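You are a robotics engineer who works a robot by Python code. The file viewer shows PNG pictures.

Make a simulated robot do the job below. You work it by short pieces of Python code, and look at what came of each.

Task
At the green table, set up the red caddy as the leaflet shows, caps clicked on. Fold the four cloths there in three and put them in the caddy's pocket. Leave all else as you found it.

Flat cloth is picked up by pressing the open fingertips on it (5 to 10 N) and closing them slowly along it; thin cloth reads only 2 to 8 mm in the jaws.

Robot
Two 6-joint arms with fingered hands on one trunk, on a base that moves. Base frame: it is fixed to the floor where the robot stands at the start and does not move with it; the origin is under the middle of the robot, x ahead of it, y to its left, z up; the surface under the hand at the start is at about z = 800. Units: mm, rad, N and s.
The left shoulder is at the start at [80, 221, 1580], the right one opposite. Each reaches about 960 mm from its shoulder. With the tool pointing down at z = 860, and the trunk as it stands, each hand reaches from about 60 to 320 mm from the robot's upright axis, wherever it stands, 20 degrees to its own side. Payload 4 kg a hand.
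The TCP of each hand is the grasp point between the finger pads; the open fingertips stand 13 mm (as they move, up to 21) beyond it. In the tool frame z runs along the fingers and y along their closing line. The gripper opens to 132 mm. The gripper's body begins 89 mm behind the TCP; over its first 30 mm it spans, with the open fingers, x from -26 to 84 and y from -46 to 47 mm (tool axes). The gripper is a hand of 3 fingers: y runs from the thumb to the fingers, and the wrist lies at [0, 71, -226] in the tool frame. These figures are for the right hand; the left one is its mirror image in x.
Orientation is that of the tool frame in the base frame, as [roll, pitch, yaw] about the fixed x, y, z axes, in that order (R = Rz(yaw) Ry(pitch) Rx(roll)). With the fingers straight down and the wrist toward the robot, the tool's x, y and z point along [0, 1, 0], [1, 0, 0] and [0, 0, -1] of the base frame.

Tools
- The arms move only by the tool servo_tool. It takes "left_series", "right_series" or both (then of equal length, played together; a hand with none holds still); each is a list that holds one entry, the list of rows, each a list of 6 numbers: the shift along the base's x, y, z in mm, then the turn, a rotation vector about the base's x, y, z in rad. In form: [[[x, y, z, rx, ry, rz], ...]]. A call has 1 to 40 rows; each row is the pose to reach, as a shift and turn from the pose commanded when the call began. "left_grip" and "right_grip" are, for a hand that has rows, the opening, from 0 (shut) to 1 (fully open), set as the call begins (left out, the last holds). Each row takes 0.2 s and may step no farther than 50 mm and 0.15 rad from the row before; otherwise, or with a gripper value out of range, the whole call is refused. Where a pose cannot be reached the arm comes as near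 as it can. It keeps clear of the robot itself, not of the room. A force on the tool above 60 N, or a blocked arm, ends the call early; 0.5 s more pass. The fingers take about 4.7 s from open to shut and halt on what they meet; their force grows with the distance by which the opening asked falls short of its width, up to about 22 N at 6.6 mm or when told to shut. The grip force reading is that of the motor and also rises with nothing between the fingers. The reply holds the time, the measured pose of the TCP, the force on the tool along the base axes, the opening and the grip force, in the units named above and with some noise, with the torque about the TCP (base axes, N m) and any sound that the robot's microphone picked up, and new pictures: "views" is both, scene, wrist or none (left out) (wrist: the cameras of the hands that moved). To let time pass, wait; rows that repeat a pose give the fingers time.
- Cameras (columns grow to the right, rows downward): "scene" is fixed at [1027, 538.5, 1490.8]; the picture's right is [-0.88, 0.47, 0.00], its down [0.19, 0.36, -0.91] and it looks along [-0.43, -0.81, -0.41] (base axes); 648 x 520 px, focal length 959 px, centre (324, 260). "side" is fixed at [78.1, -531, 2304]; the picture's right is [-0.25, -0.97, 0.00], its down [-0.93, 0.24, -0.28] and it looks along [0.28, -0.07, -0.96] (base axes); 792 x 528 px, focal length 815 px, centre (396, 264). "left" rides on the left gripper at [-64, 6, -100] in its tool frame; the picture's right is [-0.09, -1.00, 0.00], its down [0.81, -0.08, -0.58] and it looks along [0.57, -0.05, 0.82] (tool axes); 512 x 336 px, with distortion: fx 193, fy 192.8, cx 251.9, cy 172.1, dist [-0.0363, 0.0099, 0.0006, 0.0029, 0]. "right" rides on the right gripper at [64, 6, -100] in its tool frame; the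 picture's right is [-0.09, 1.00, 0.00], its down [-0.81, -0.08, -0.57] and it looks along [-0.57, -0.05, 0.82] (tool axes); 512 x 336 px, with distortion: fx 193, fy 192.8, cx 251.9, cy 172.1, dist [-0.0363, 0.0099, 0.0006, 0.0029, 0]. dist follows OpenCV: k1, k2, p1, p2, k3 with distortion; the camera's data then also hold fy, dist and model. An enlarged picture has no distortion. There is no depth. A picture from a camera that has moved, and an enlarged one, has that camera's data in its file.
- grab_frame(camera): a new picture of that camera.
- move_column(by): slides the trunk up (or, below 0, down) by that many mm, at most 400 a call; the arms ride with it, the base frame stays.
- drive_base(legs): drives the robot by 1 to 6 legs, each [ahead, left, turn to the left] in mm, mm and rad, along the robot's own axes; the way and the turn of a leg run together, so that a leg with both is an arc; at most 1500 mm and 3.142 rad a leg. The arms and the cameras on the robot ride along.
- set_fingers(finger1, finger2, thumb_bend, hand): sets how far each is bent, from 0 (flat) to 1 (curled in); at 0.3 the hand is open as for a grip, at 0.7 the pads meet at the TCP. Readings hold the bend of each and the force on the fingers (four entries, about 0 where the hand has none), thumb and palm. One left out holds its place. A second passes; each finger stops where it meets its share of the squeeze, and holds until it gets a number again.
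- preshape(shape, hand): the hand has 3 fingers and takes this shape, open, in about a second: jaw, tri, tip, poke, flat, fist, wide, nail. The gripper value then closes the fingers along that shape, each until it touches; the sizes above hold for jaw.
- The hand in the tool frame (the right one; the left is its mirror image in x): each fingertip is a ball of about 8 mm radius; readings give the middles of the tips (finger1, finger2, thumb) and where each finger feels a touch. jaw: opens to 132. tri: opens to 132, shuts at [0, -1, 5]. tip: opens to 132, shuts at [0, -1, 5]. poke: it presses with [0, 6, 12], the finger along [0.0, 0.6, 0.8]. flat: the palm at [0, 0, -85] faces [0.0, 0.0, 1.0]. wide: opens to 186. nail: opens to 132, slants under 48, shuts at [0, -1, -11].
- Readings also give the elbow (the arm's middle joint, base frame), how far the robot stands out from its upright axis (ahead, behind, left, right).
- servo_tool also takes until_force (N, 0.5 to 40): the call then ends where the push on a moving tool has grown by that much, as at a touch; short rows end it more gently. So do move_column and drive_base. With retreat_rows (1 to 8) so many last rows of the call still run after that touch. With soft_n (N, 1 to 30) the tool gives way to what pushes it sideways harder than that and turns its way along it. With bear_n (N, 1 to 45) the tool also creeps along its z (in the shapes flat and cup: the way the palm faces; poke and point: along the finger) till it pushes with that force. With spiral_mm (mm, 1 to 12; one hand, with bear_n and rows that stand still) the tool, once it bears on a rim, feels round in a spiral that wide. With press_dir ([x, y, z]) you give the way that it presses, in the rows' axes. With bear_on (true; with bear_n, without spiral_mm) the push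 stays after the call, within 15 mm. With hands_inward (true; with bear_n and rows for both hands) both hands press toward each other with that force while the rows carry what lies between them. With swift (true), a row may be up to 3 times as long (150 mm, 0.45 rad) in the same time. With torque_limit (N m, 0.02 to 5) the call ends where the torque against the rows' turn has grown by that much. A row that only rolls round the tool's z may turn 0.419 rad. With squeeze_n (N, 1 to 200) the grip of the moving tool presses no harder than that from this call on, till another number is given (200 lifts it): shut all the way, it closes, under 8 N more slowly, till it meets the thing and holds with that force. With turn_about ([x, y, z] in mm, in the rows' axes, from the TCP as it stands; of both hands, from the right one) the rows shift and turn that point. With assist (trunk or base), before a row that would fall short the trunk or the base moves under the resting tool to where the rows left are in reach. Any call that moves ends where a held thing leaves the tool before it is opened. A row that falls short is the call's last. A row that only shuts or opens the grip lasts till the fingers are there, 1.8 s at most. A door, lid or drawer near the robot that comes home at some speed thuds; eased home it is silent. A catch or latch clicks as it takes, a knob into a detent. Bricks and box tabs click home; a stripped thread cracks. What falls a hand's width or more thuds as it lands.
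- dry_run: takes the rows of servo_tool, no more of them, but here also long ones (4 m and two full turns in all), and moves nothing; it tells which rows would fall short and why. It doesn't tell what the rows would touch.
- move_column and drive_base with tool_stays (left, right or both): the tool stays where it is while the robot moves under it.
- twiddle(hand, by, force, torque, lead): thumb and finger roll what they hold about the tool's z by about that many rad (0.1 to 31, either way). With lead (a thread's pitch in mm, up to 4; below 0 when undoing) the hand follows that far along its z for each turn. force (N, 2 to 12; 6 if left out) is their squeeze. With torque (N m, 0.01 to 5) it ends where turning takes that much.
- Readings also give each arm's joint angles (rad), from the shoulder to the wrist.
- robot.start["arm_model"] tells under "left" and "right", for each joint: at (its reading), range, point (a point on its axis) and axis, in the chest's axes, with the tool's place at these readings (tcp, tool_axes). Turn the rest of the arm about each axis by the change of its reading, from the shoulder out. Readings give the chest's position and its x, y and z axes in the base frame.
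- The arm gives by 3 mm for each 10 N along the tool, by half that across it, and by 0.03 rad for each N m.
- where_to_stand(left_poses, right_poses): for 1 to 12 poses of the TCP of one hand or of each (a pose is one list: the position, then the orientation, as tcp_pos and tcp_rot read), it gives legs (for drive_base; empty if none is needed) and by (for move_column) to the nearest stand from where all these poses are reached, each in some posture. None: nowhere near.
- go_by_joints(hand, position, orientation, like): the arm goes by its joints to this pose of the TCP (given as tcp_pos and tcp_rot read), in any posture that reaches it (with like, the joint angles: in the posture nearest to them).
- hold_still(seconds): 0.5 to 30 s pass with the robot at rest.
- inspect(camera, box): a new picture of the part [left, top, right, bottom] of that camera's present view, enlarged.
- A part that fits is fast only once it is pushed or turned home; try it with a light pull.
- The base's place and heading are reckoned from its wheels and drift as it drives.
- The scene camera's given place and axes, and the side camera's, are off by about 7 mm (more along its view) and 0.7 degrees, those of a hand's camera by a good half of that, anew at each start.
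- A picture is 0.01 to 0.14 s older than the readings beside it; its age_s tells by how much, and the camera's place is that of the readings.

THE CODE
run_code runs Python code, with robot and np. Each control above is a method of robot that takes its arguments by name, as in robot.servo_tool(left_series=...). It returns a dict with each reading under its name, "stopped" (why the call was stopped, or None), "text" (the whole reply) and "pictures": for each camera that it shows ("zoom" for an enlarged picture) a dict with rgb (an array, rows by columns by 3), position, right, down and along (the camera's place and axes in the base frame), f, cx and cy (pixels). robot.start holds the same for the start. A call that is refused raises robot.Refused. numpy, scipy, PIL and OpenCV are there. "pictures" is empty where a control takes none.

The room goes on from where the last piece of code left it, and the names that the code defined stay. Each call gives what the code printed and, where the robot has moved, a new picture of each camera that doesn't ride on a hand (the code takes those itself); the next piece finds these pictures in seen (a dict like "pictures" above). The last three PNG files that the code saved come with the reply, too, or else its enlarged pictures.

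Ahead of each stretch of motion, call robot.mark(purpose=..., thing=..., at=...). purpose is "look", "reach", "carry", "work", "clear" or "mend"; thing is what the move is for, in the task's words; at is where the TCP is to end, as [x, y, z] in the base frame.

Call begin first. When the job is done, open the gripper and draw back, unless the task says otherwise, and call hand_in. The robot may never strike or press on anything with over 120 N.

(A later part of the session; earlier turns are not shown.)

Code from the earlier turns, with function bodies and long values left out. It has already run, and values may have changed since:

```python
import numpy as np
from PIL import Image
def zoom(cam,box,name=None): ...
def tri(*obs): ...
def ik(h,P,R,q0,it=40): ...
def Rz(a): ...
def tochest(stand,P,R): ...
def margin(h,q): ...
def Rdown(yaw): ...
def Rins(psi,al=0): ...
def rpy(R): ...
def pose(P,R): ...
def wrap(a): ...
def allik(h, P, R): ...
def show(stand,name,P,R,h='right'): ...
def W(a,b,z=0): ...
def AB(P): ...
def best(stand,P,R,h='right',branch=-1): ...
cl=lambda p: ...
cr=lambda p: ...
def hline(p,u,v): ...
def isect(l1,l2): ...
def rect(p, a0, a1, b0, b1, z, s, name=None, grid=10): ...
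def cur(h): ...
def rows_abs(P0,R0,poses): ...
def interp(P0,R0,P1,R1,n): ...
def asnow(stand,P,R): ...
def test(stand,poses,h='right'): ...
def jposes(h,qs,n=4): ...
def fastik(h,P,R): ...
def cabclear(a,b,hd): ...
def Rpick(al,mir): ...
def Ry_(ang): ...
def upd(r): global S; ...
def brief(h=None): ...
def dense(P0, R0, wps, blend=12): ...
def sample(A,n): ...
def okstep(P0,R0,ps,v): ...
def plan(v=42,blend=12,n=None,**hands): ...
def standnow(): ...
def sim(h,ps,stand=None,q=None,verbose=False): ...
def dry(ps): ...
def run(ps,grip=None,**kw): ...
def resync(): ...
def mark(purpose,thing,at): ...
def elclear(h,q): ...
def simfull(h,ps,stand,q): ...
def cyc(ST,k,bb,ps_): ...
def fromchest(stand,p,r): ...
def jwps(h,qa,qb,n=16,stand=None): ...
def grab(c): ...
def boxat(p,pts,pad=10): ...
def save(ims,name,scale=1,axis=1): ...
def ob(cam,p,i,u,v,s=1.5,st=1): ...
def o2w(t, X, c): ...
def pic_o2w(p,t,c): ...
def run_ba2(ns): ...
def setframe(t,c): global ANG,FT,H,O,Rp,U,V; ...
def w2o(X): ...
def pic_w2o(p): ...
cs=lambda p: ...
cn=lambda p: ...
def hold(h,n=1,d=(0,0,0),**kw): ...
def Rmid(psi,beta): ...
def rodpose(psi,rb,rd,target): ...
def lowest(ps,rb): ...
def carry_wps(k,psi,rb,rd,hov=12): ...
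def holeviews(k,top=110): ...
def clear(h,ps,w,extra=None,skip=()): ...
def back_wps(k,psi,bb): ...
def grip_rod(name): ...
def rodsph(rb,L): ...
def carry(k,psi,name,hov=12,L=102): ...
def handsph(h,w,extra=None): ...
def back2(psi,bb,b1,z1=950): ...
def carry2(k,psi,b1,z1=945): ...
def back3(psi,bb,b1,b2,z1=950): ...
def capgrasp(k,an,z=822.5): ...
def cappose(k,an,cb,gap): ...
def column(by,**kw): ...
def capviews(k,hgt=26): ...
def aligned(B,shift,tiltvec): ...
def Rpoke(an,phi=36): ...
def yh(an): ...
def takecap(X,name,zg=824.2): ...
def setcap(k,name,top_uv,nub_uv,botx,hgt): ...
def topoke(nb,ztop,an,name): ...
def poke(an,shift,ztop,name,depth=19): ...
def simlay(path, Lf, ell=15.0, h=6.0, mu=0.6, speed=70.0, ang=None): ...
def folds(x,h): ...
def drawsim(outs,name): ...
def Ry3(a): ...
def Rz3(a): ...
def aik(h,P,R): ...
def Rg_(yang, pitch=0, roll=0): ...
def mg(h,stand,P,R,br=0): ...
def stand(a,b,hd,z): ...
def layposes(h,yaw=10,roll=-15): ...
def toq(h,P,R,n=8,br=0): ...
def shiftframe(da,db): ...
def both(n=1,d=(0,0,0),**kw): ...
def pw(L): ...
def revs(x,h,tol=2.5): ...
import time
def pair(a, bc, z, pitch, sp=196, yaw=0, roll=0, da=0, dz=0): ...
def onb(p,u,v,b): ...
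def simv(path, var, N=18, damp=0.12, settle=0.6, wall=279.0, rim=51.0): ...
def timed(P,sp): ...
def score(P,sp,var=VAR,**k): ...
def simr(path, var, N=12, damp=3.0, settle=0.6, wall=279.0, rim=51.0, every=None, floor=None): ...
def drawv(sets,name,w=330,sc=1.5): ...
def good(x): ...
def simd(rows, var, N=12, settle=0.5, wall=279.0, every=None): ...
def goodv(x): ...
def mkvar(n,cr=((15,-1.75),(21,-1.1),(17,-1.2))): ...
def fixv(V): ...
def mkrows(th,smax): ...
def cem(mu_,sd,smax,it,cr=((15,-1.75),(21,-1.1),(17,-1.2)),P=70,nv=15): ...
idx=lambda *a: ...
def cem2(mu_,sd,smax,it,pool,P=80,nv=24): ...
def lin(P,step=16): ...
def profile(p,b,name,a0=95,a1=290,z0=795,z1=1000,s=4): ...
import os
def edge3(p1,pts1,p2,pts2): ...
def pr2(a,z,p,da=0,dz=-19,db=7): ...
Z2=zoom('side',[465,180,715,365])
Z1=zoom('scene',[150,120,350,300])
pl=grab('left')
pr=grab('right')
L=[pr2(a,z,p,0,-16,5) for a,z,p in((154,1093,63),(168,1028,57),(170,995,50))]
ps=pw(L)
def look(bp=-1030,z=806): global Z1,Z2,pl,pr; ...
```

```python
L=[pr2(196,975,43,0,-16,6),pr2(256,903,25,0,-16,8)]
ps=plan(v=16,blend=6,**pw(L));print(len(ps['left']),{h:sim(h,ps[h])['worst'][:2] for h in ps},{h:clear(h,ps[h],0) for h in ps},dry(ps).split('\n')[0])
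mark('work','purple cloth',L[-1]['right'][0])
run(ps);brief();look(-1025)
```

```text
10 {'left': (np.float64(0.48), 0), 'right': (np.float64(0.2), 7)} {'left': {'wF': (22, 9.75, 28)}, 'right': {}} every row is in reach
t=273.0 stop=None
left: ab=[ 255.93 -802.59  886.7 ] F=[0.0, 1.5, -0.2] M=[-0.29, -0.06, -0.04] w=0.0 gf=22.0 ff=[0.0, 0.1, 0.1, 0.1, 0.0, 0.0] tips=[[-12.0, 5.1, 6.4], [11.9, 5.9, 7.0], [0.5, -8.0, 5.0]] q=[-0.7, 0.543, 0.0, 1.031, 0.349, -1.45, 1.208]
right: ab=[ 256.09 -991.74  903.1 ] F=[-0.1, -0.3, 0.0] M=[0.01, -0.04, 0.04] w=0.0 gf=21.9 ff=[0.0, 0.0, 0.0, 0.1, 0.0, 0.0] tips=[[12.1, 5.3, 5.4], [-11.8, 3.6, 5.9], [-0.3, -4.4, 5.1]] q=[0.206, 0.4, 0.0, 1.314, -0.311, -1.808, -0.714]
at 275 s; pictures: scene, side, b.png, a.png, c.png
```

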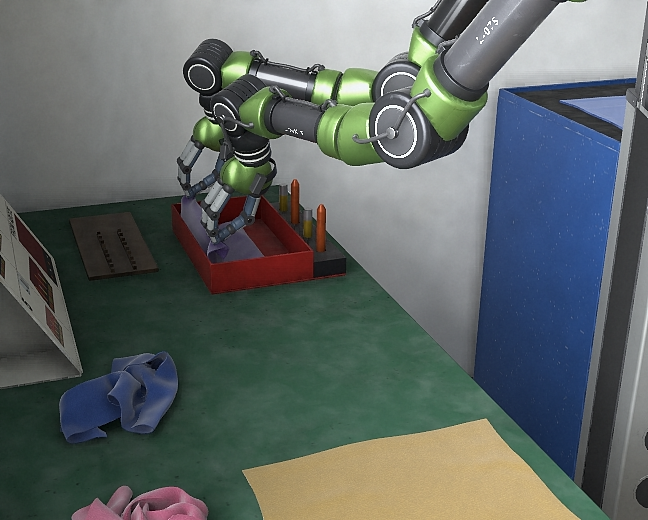

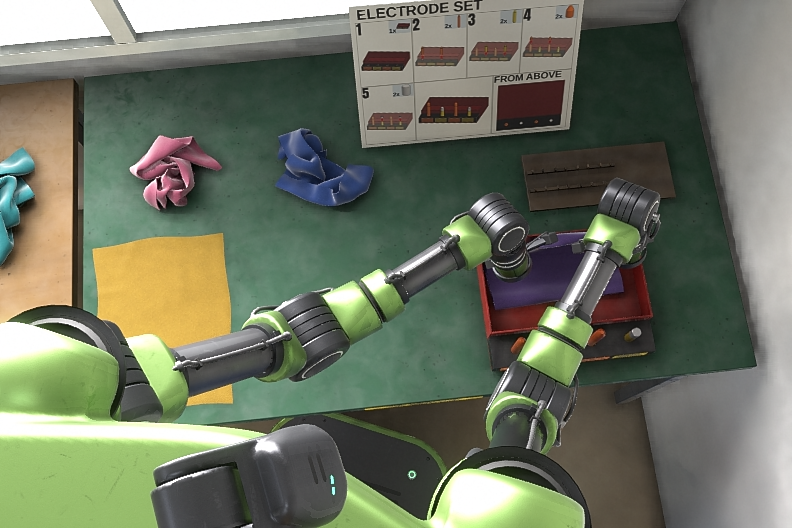

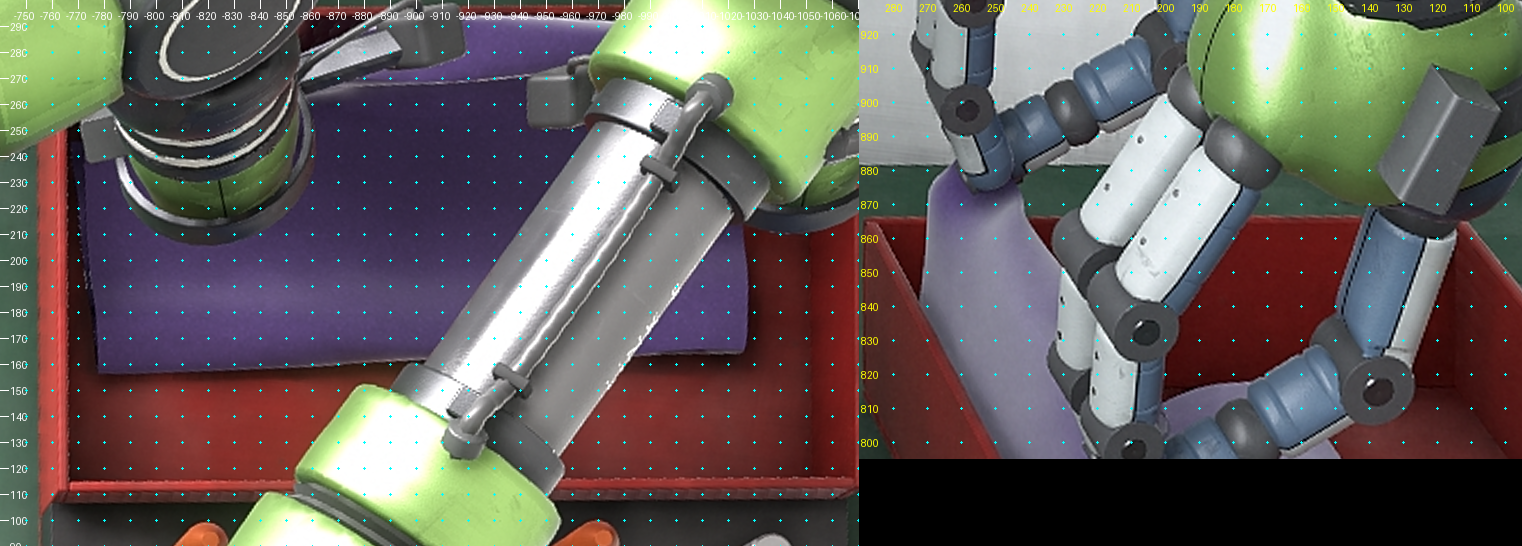

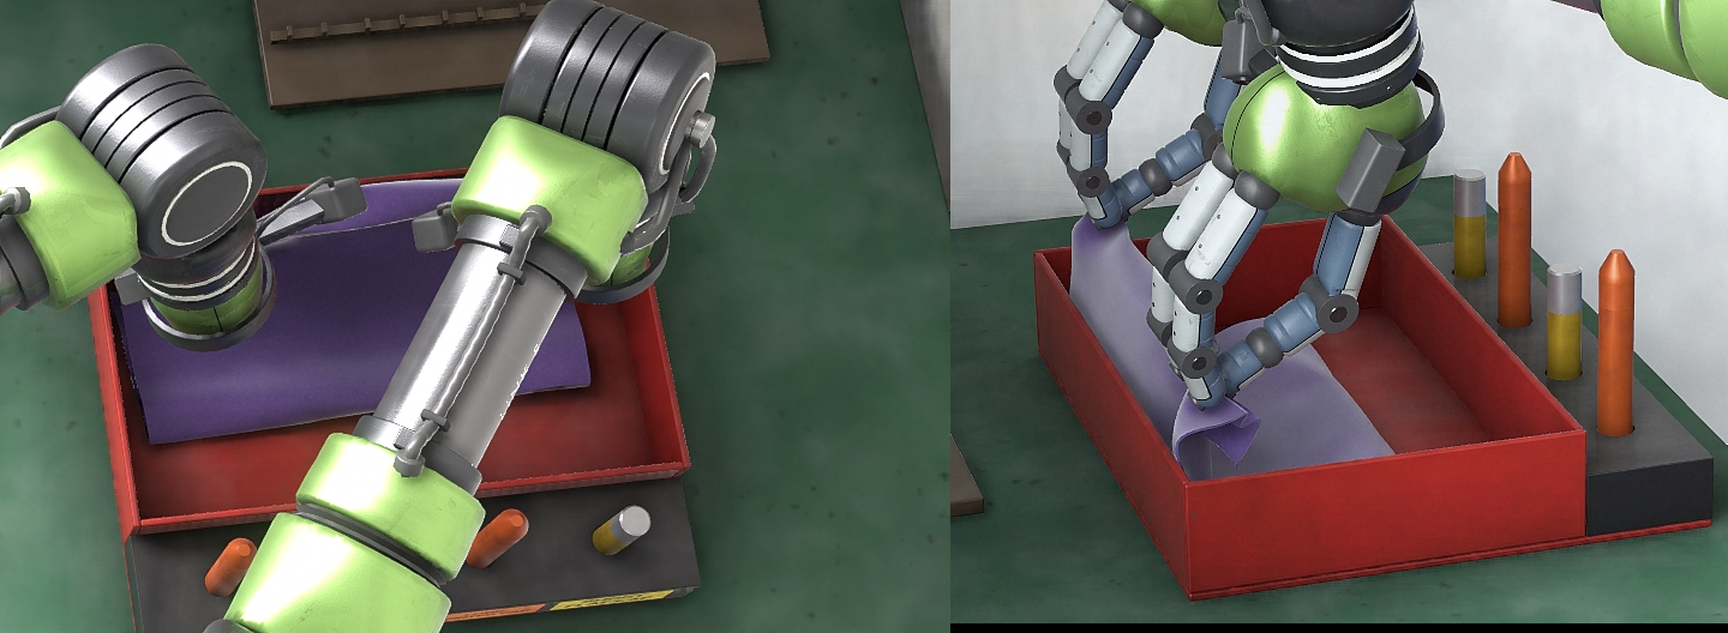

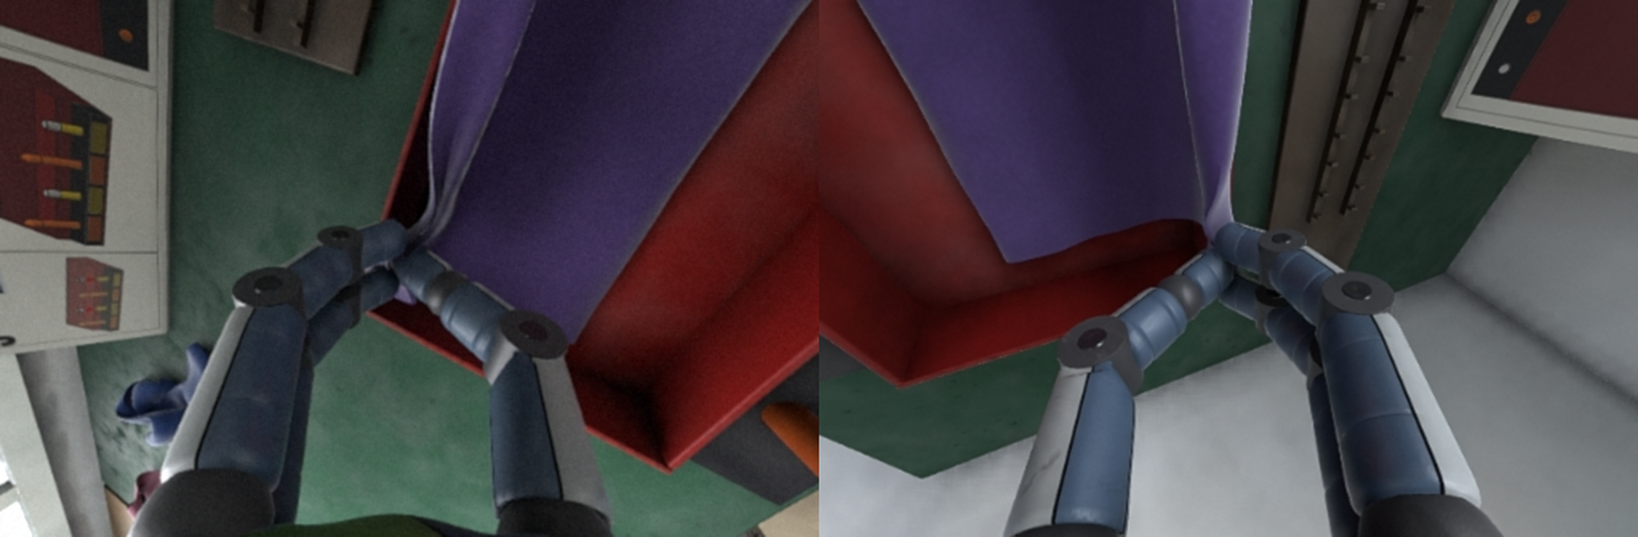

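```python
L=[pr2(255,887,23,0,-15,8),pr2(238,870,18,4,-11,8),pr2(212,856,13,8,-6,7),pr2(192,847,9,11,-2,6)]
ps=plan(v=13,blend=4,**pw(L));print(len(ps['left']),{h:sim(h,ps[h])['worst'][:2] for h in ps},{h:clear(h,ps[h],0) for h in ps},dry(ps).split('\n')[0])
mark('work','purple cloth',L[-1]['right'][0])
run(ps);brief();look(-1025)
```

```text
10 {'left': (np.float64(0.56), 9), 'right': (np.float64(0.14), 9)} {'left': {'wF': (12, 1.75, 28), 'wL': (15, 6.75, 25)}, 'right': {'wF': (21, 2.75, 18)}} every row is in reach
t=277.5 stop=None
left: ab=[ 203.42 -804.27  844.2 ] F=[1.0, 1.2, -1.0] M=[-0.23, 0.14, -0.03] w=0.0 gf=21.8 ff=[0.1, 0.0, 0.0, 0.0, 0.0, 0.0] tips=[[-12.0, 5.1, 6.4], [12.2, 5.6, 6.0], [0.2, -6.8, 4.7]] q=[-0.681, 0.611, 0.0, 0.789, 0.599, -1.449, 1.117]
right: ab=[ 192.17 -993.47  846.8 ] F=[0.7, 0.0, -0.1] M=[0.01, 0.08, 0.0] w=0.0 gf=21.7 ff=[0.1, 0.0, 0.0, 0.0, 0.0, 0.0] tips=[[12.1, 5.3, 5.4], [-11.8, 3.6, 5.9], [0.2, -4.6, 3.5]] q=[0.218, 0.436, 0.0, 1.096, -0.449, -1.876, -0.721]
at 278 s; pictures: scene, side, b.png, a.png, c.png
```

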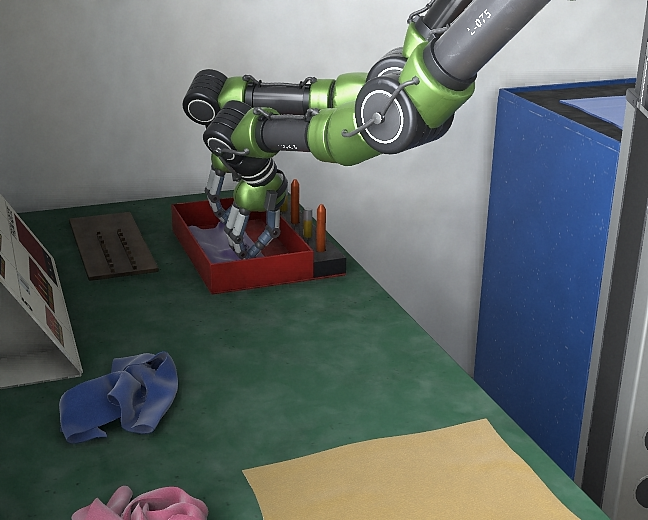

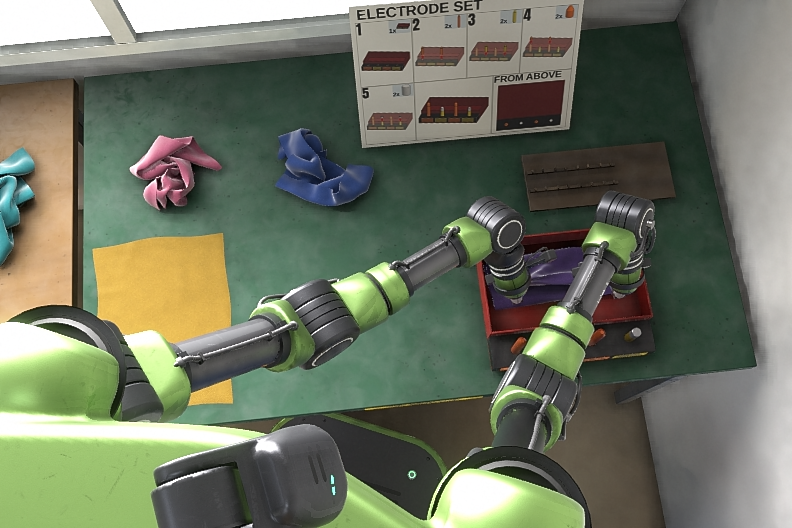

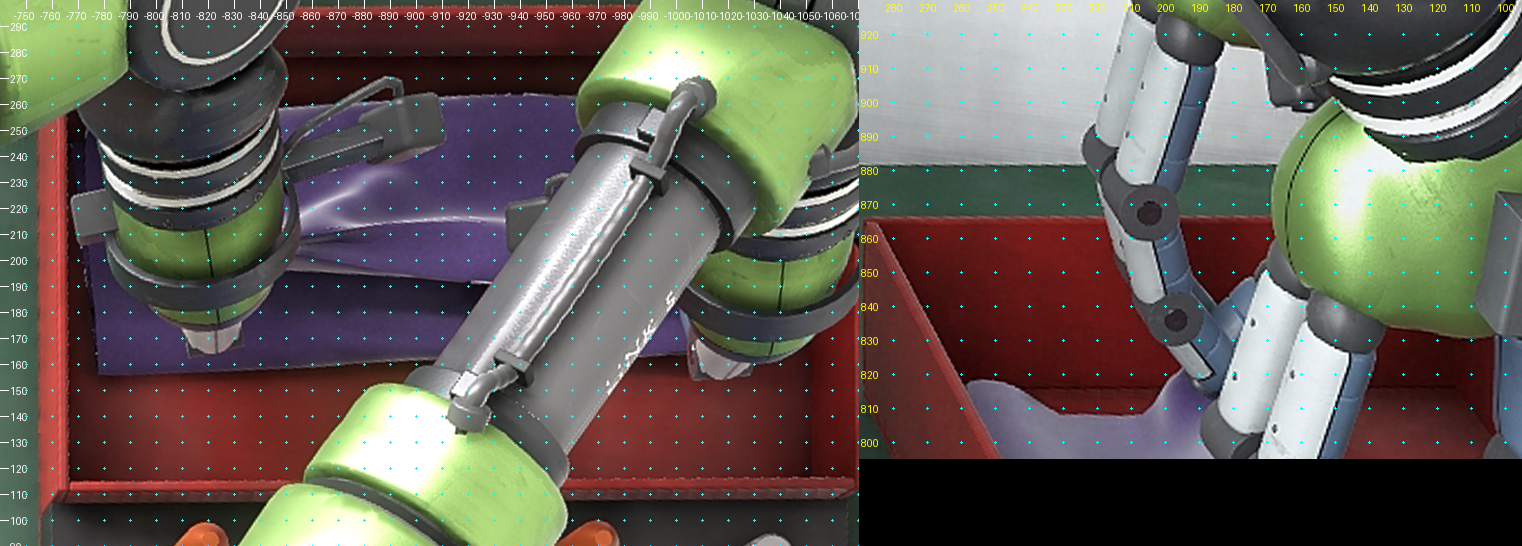

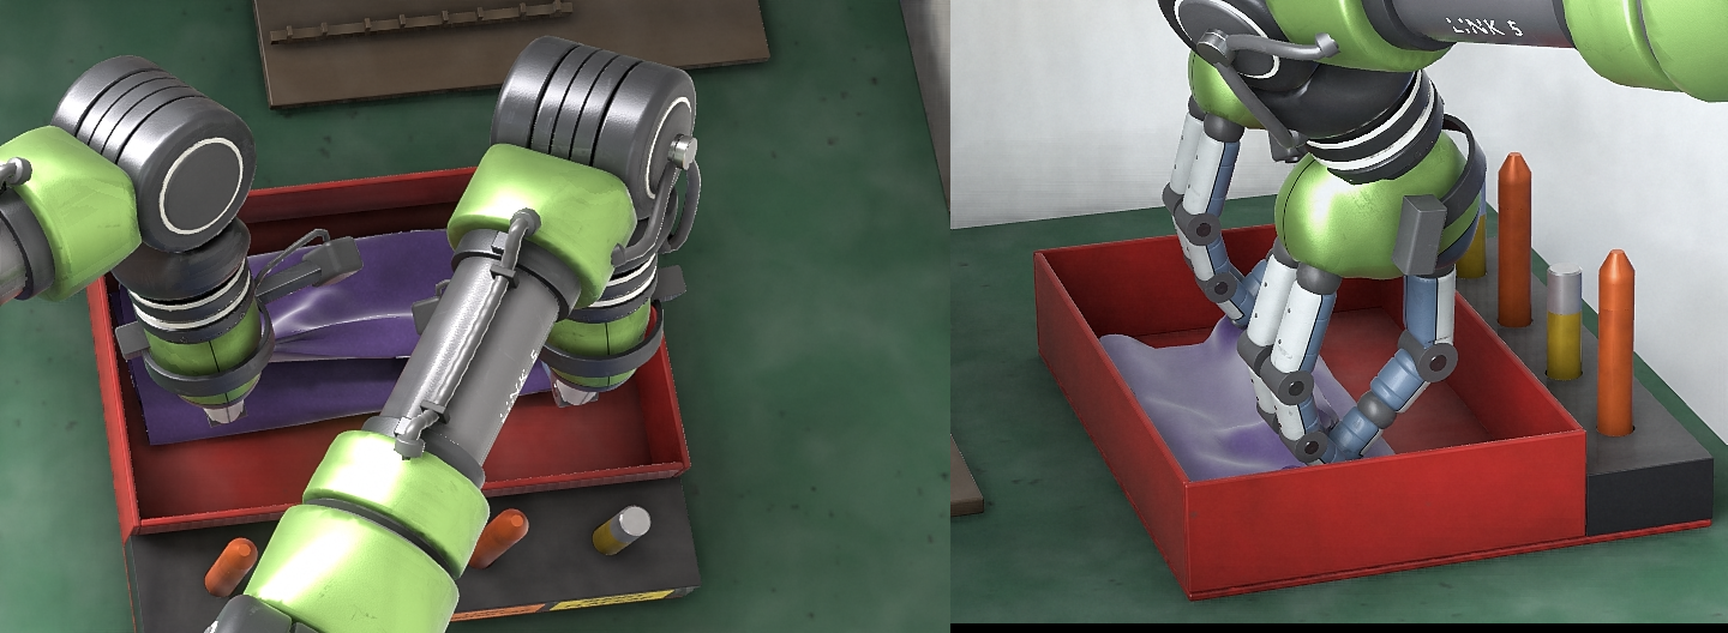

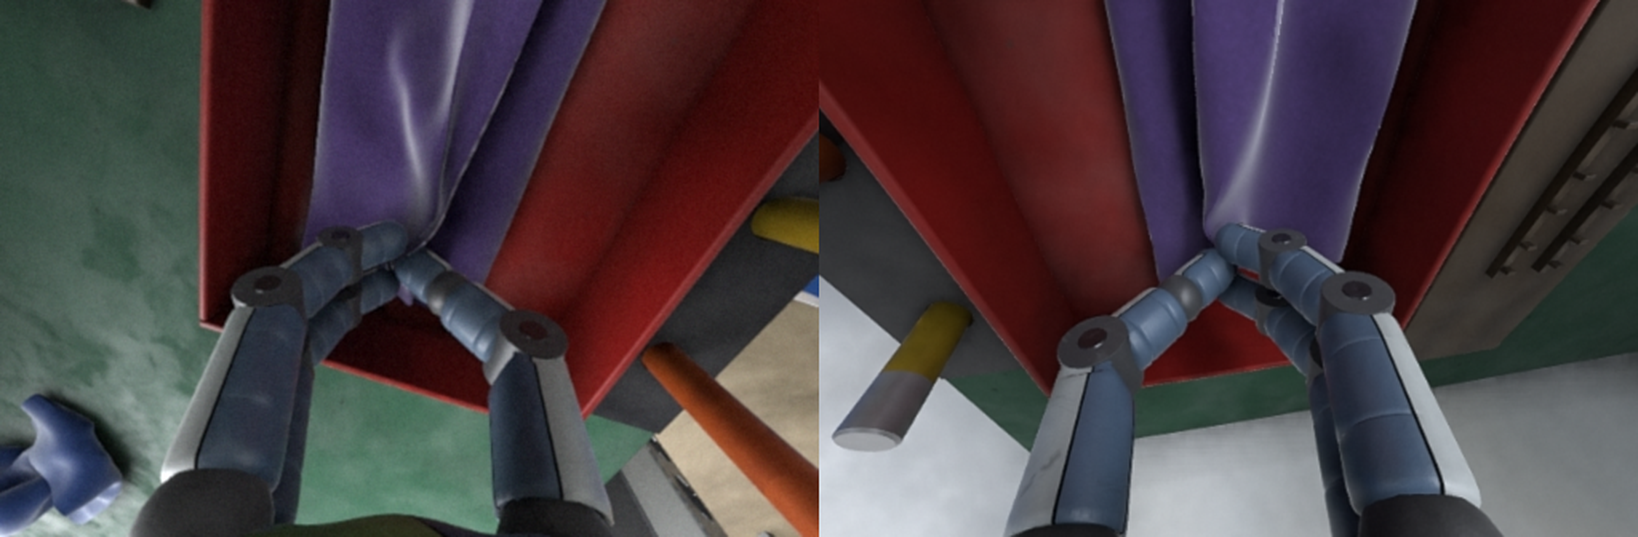

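```python
zl=zoom('left',[220,0,400,180]);zr=zoom('right',[160,0,340,180]);save([zl,zr],'a.png',1.6)
zs=zoom('side',[525,255,585,300]);save([zs],'b.png',1.3)
```

```text
at 278 s; pictures: a.png, b.png
```

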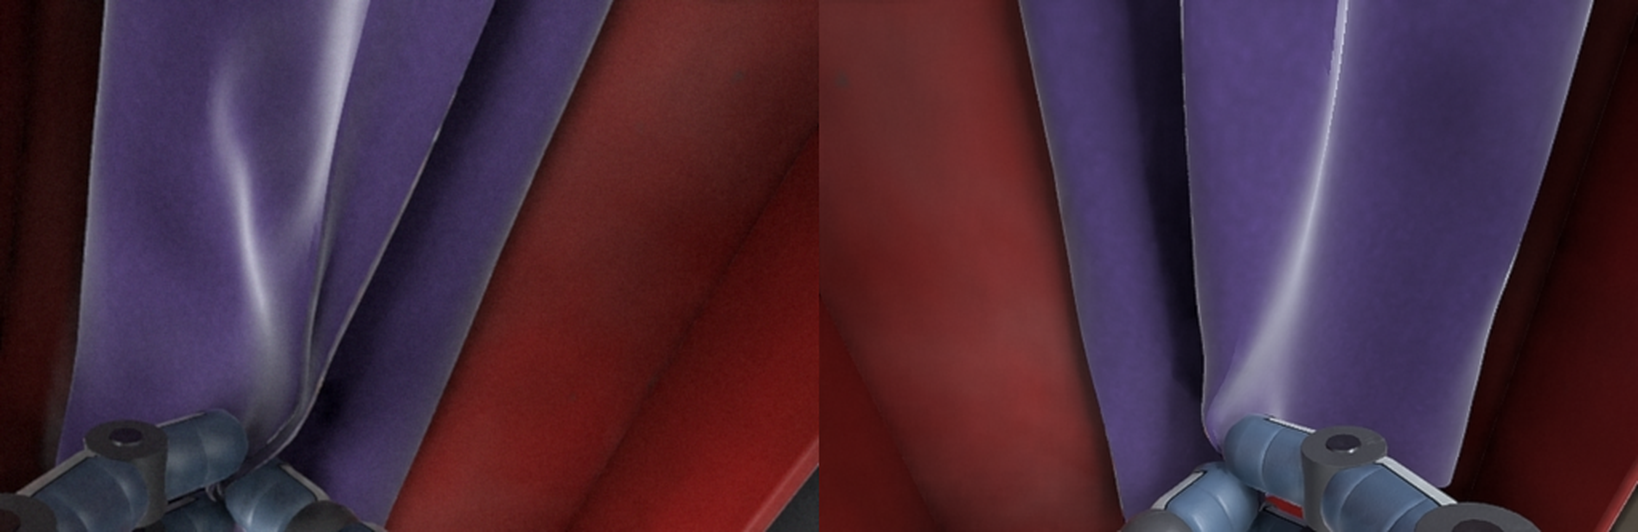

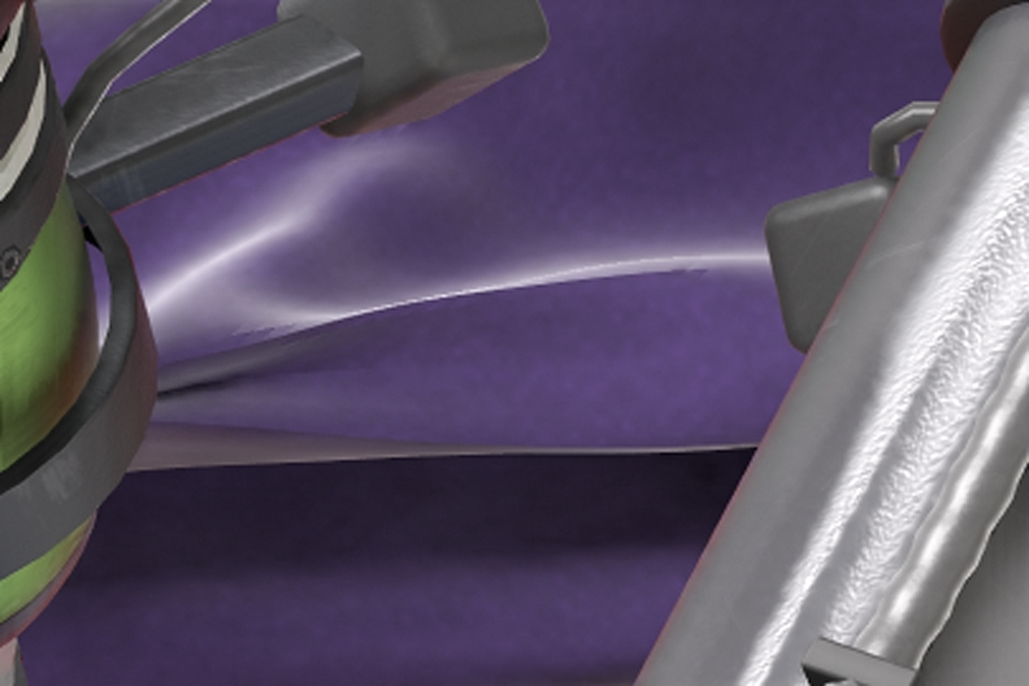

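```python
L=[pr2(172,846,4,9,-1,6),pr2(165,840,2,8,0,6)]
ps=plan(v=10,blend=4,**pw(L));print(len(ps['left']),{h:sim(h,ps[h])['worst'][:2] for h in ps},{h:clear(h,ps[h],0) for h in ps},dry(ps).split('\n')[0])
mark('work','purple cloth',L[-1]['right'][0])
run(ps);brief();look(-1025)
zl=zoom('left',[220,0,400,180]);zr=zoom('right',[160,0,340,180]);save([zl,zr],'c.png',1.6)
zs=zoom('side',[525,265,585,310]);save([zs],'a.png',1.3)
```

```text
6 {'left': (np.float64(0.53), 3), 'right': (np.float64(0.08), 4)} {'left': {'table': (24, 5.75, 28), 'wN': (24, 5.5, 32), 'wL': (16, 0.0, 25)}, 'right': {'table': (25, 5.75, 18), 'wN': (18, 5.75, 32)}} every row is in reach
t=279.3 stop=None
left: ab=[ 173.21 -803.62  839.6 ] F=[1.1, 0.5, -1.0] M=[-0.12, 0.19, -0.03] w=0.0 gf=22.2 ff=[0.1, 0.0, 0.0, 0.1, 0.1, 0.0] tips=[[-12.0, 5.1, 6.4], [12.2, 5.6, 6.0], [0.2, -6.8, 4.7]] q=[-0.686, 0.62, 0.0, 0.742, 0.696, -1.48, 1.1]
right: ab=[ 165.03 -993.07  840.3 ] F=[0.5, -0.2, 0.1] M=[0.06, 0.05, -0.02] w=0.0 gf=22.0 ff=[0.0, 0.0, 0.0, 0.0, 0.0, 0.1] tips=[[12.1, 5.3, 5.4], [-11.8, 3.6, 5.9], [0.2, -4.6, 3.5]] q=[0.225, 0.454, 0.0, 1.033, -0.51, -1.936, -0.744]
at 280 s; pictures: scene, side, b.png, c.png, a.png
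```

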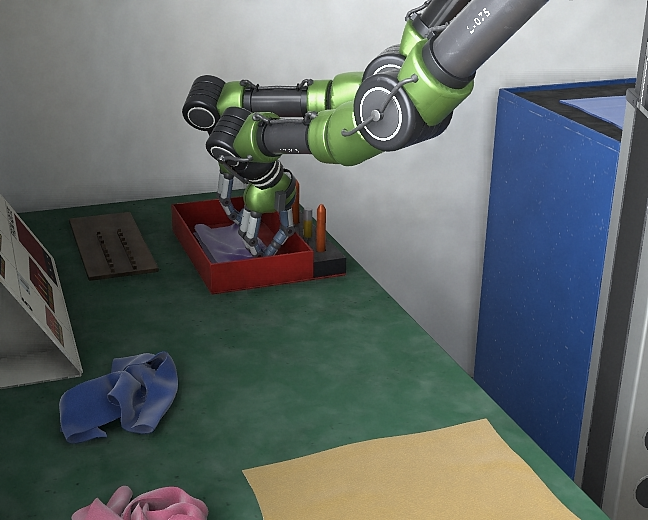

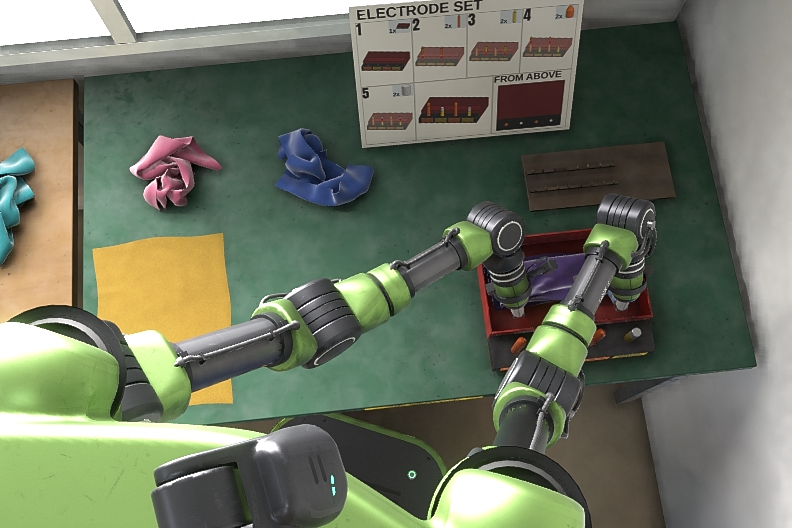

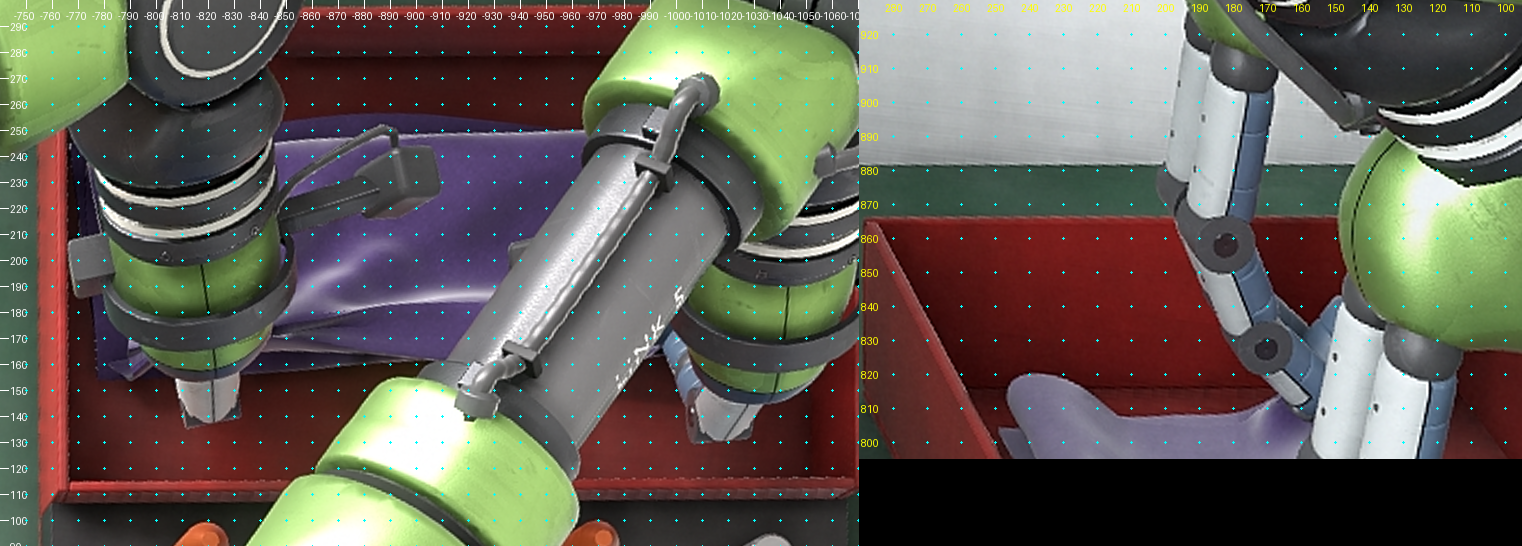

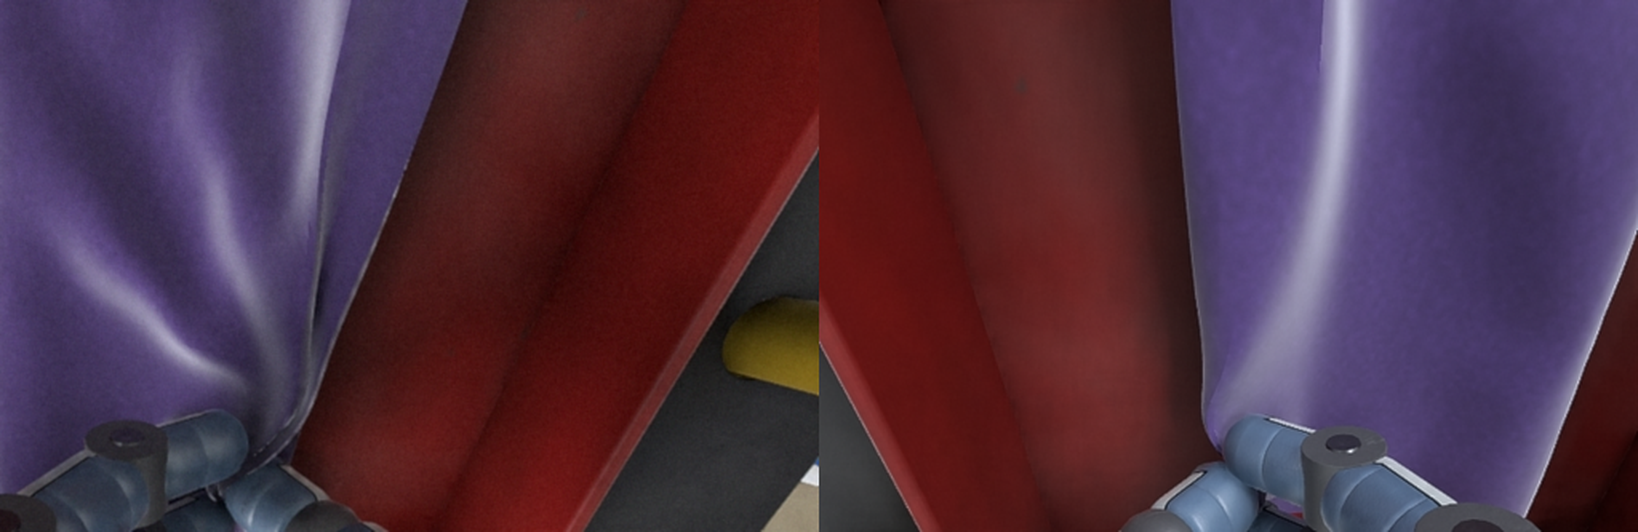

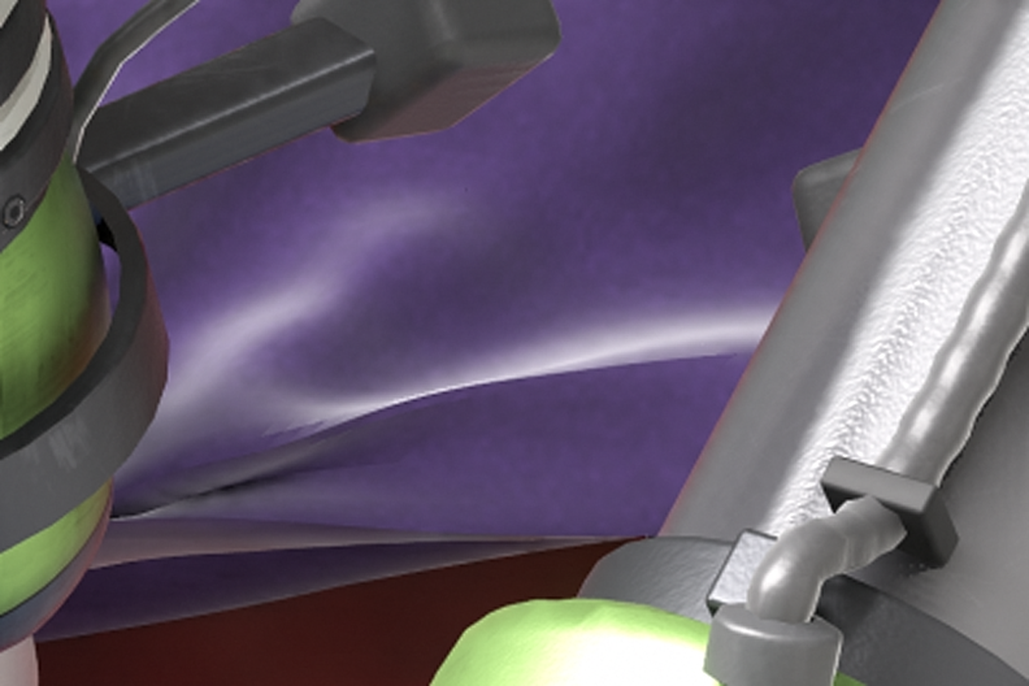

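```python
L=[pr2(170,835,2,8,0,6)]
ps=plan(v=8,**pw(L));mark('work','purple cloth',L[-1]['right'][0]);run(ps)
mark('clear','purple cloth',W(205,-985,975))
L=[pr2(168,837,2,8,0,6),pr2(166,842,2,8,0,6),pr2(168,850,4,8,0,6)]
run(pw(L),grip={'left':.19,'right':.19});brief()
zl=zoom('left',[150,0,400,230]);zr=zoom('right',[110,0,360,230]);save([zl,zr],'d.png',1.6)
```

```text
t=282.1 stop=None
left: ab=[ 175.59 -803.98  850.1 ] F=[0.7, 0.8, -0.9] M=[-0.16, 0.11, -0.01] w=26.7 gf=0.0 ff=[0.0, 0.0, 0.0, 0.1, 0.1, 0.0] tips=[[-12.0, 21.1, 5.6], [12.1, 20.7, 5.2], [-1.1, -21.6, 4.1]] q=[-0.693, 0.592, 0.0, 0.829, 0.67, -1.503, 1.141]
right: ab=[ 167.75 -993.69  849.6 ] F=[-0.3, 0.1, -0.3] M=[-0.05, -0.03, 0.0] w=26.4 gf=0.1 ff=[0.0, 0.0, 0.0, 0.0, 0.0, 0.0] tips=[[12.3, 21.2, 5.2], [-12.0, 20.9, 5.3], [-0.2, -21.9, 3.2]] q=[0.23, 0.435, 0.0, 1.096, -0.497, -1.948, -0.759]
at 282 s; pictures: scene, side, d.png
```

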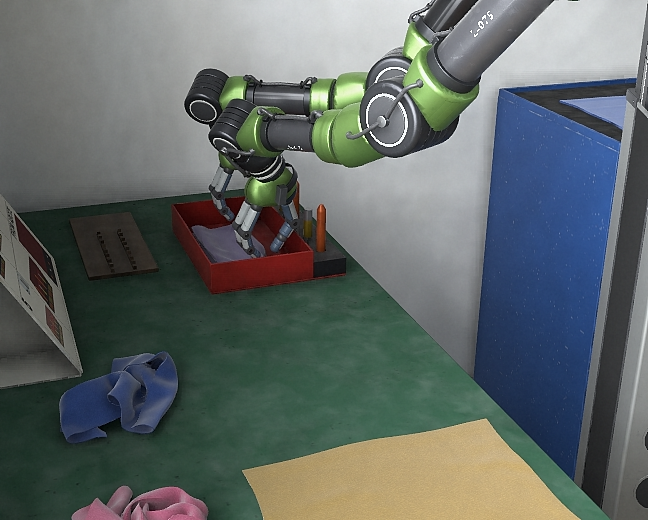

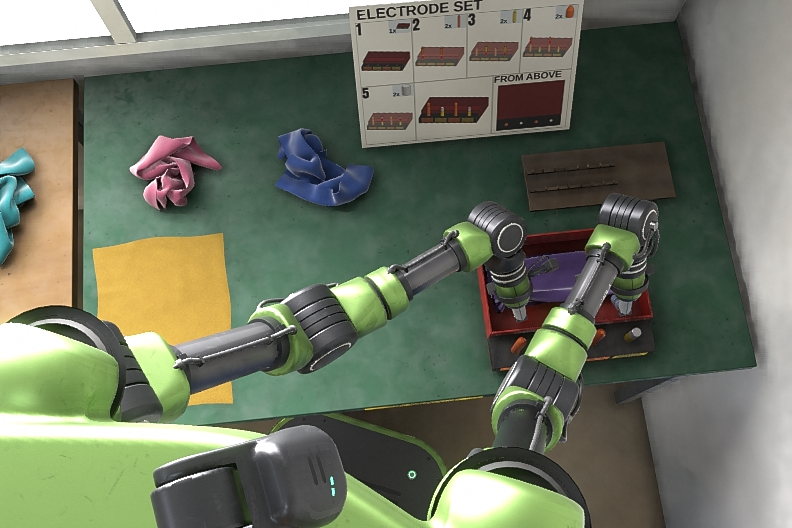

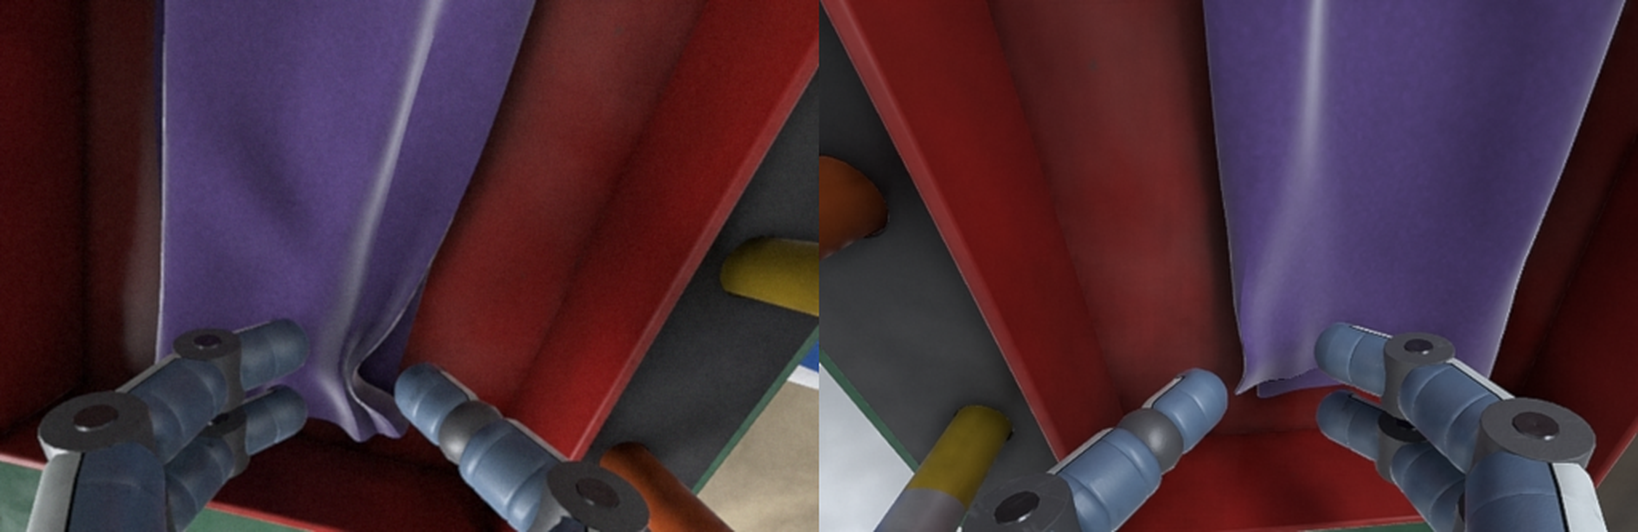

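```python
L=[pair(190,-897,900,20,192,5,-8,4,0),pair(200,-870,965,40,200,3,-8),pair(190,-560,960,40,206,0,0)]
ps=plan(v=44,blend=10,**pw(L));print(len(ps['left']),{h:sim(h,ps[h])['worst'][:2] for h in ps},{h:clear(h,ps[h],30) for h in ps},dry(ps).split('\n')[0])
```

```text
14 {'left': (np.float64(0.06), 13), 'right': (np.float64(0.04), 13)} {'left': {'wN': (29, 0.0, 34), 'wL': (15, 0.0, 25)}, 'right': {'wN': (21, 0.0, 35), 'r4': (27, 0.0, 32)}} every row is in reach
at 282 s; pictures: scene, side
```

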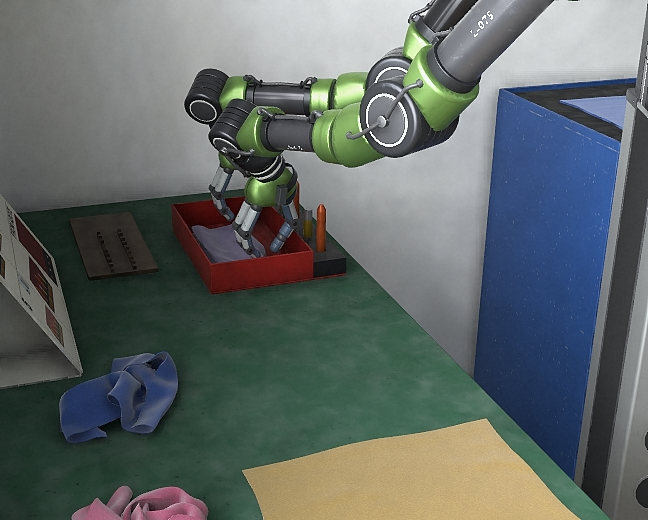

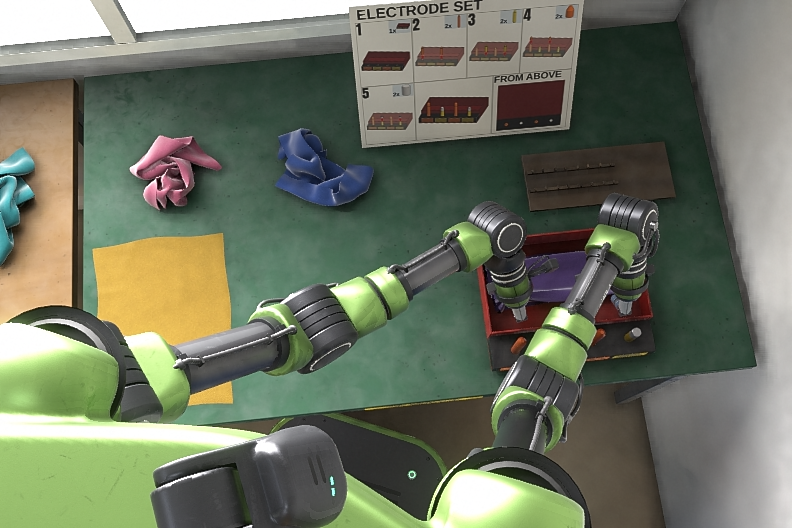

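```python
L=[pair(190,-897,900,20,196,5,-8,4,0),pair(200,-870,960,42,202,3,-8),pair(200,-560,945,48,206,0,-2)]
ps=plan(v=44,blend=10,**pw(L));print(len(ps['left']),{h:sim(h,ps[h])['worst'][:2] for h in ps},{h:clear(h,ps[h],30) for h in ps})
mark('clear','purple cloth',L[-1]['right'][0])
run(ps);brief()
Z2=zoom('side',[470,215,660,345]);Z1=zoom('scene',[170,190,320,295]);rect(cs(Z2),90,300,-1070,-740,812,3.2,'b.png',grid=10);save([Z1],'a.png',1.7)
```

```text
14 {'left': (np.float64(0.21), 9), 'right': (np.float64(0.07), 0)} {'left': {'wN': (29, 0.0, 34), 'wL': (15, 0.0, 25)}, 'right': {'wN': (21, 0.0, 35), 'r4': (27, 0.0, 32)}}
t=286.2 stop=None
left: ab=[ 200.2  -456.71  945.3 ] F=[-0.7, 0.9, -0.5] M=[-0.17, -0.19, -0.05] w=26.4 gf=0.0 ff=[0.1, 0.0, 0.1, 0.1, 0.0, 0.1] tips=[[-11.2, 19.9, 5.0], [12.1, 20.7, 5.2], [-1.1, -21.6, 4.1]] q=[-0.661, -0.384, 0.0, 2.225, -0.108, -1.737, 1.044]
right: ab=[ 200.04 -661.67  945.1 ] F=[-0.3, -1.3, -0.6] M=[0.1, -0.13, 0.18] w=25.5 gf=0.0 ff=[0.1, 0.0, 0.1, 0.1, 0.0, 0.0] tips=[[12.3, 21.2, 5.2], [-12.0, 20.9, 5.3], [-0.5, -21.5, 3.6]] q=[-0.387, -0.236, 0.0, 2.11, -0.031, -1.73, -0.024]
at 286 s; pictures: scene, side, b.png, a.png
```

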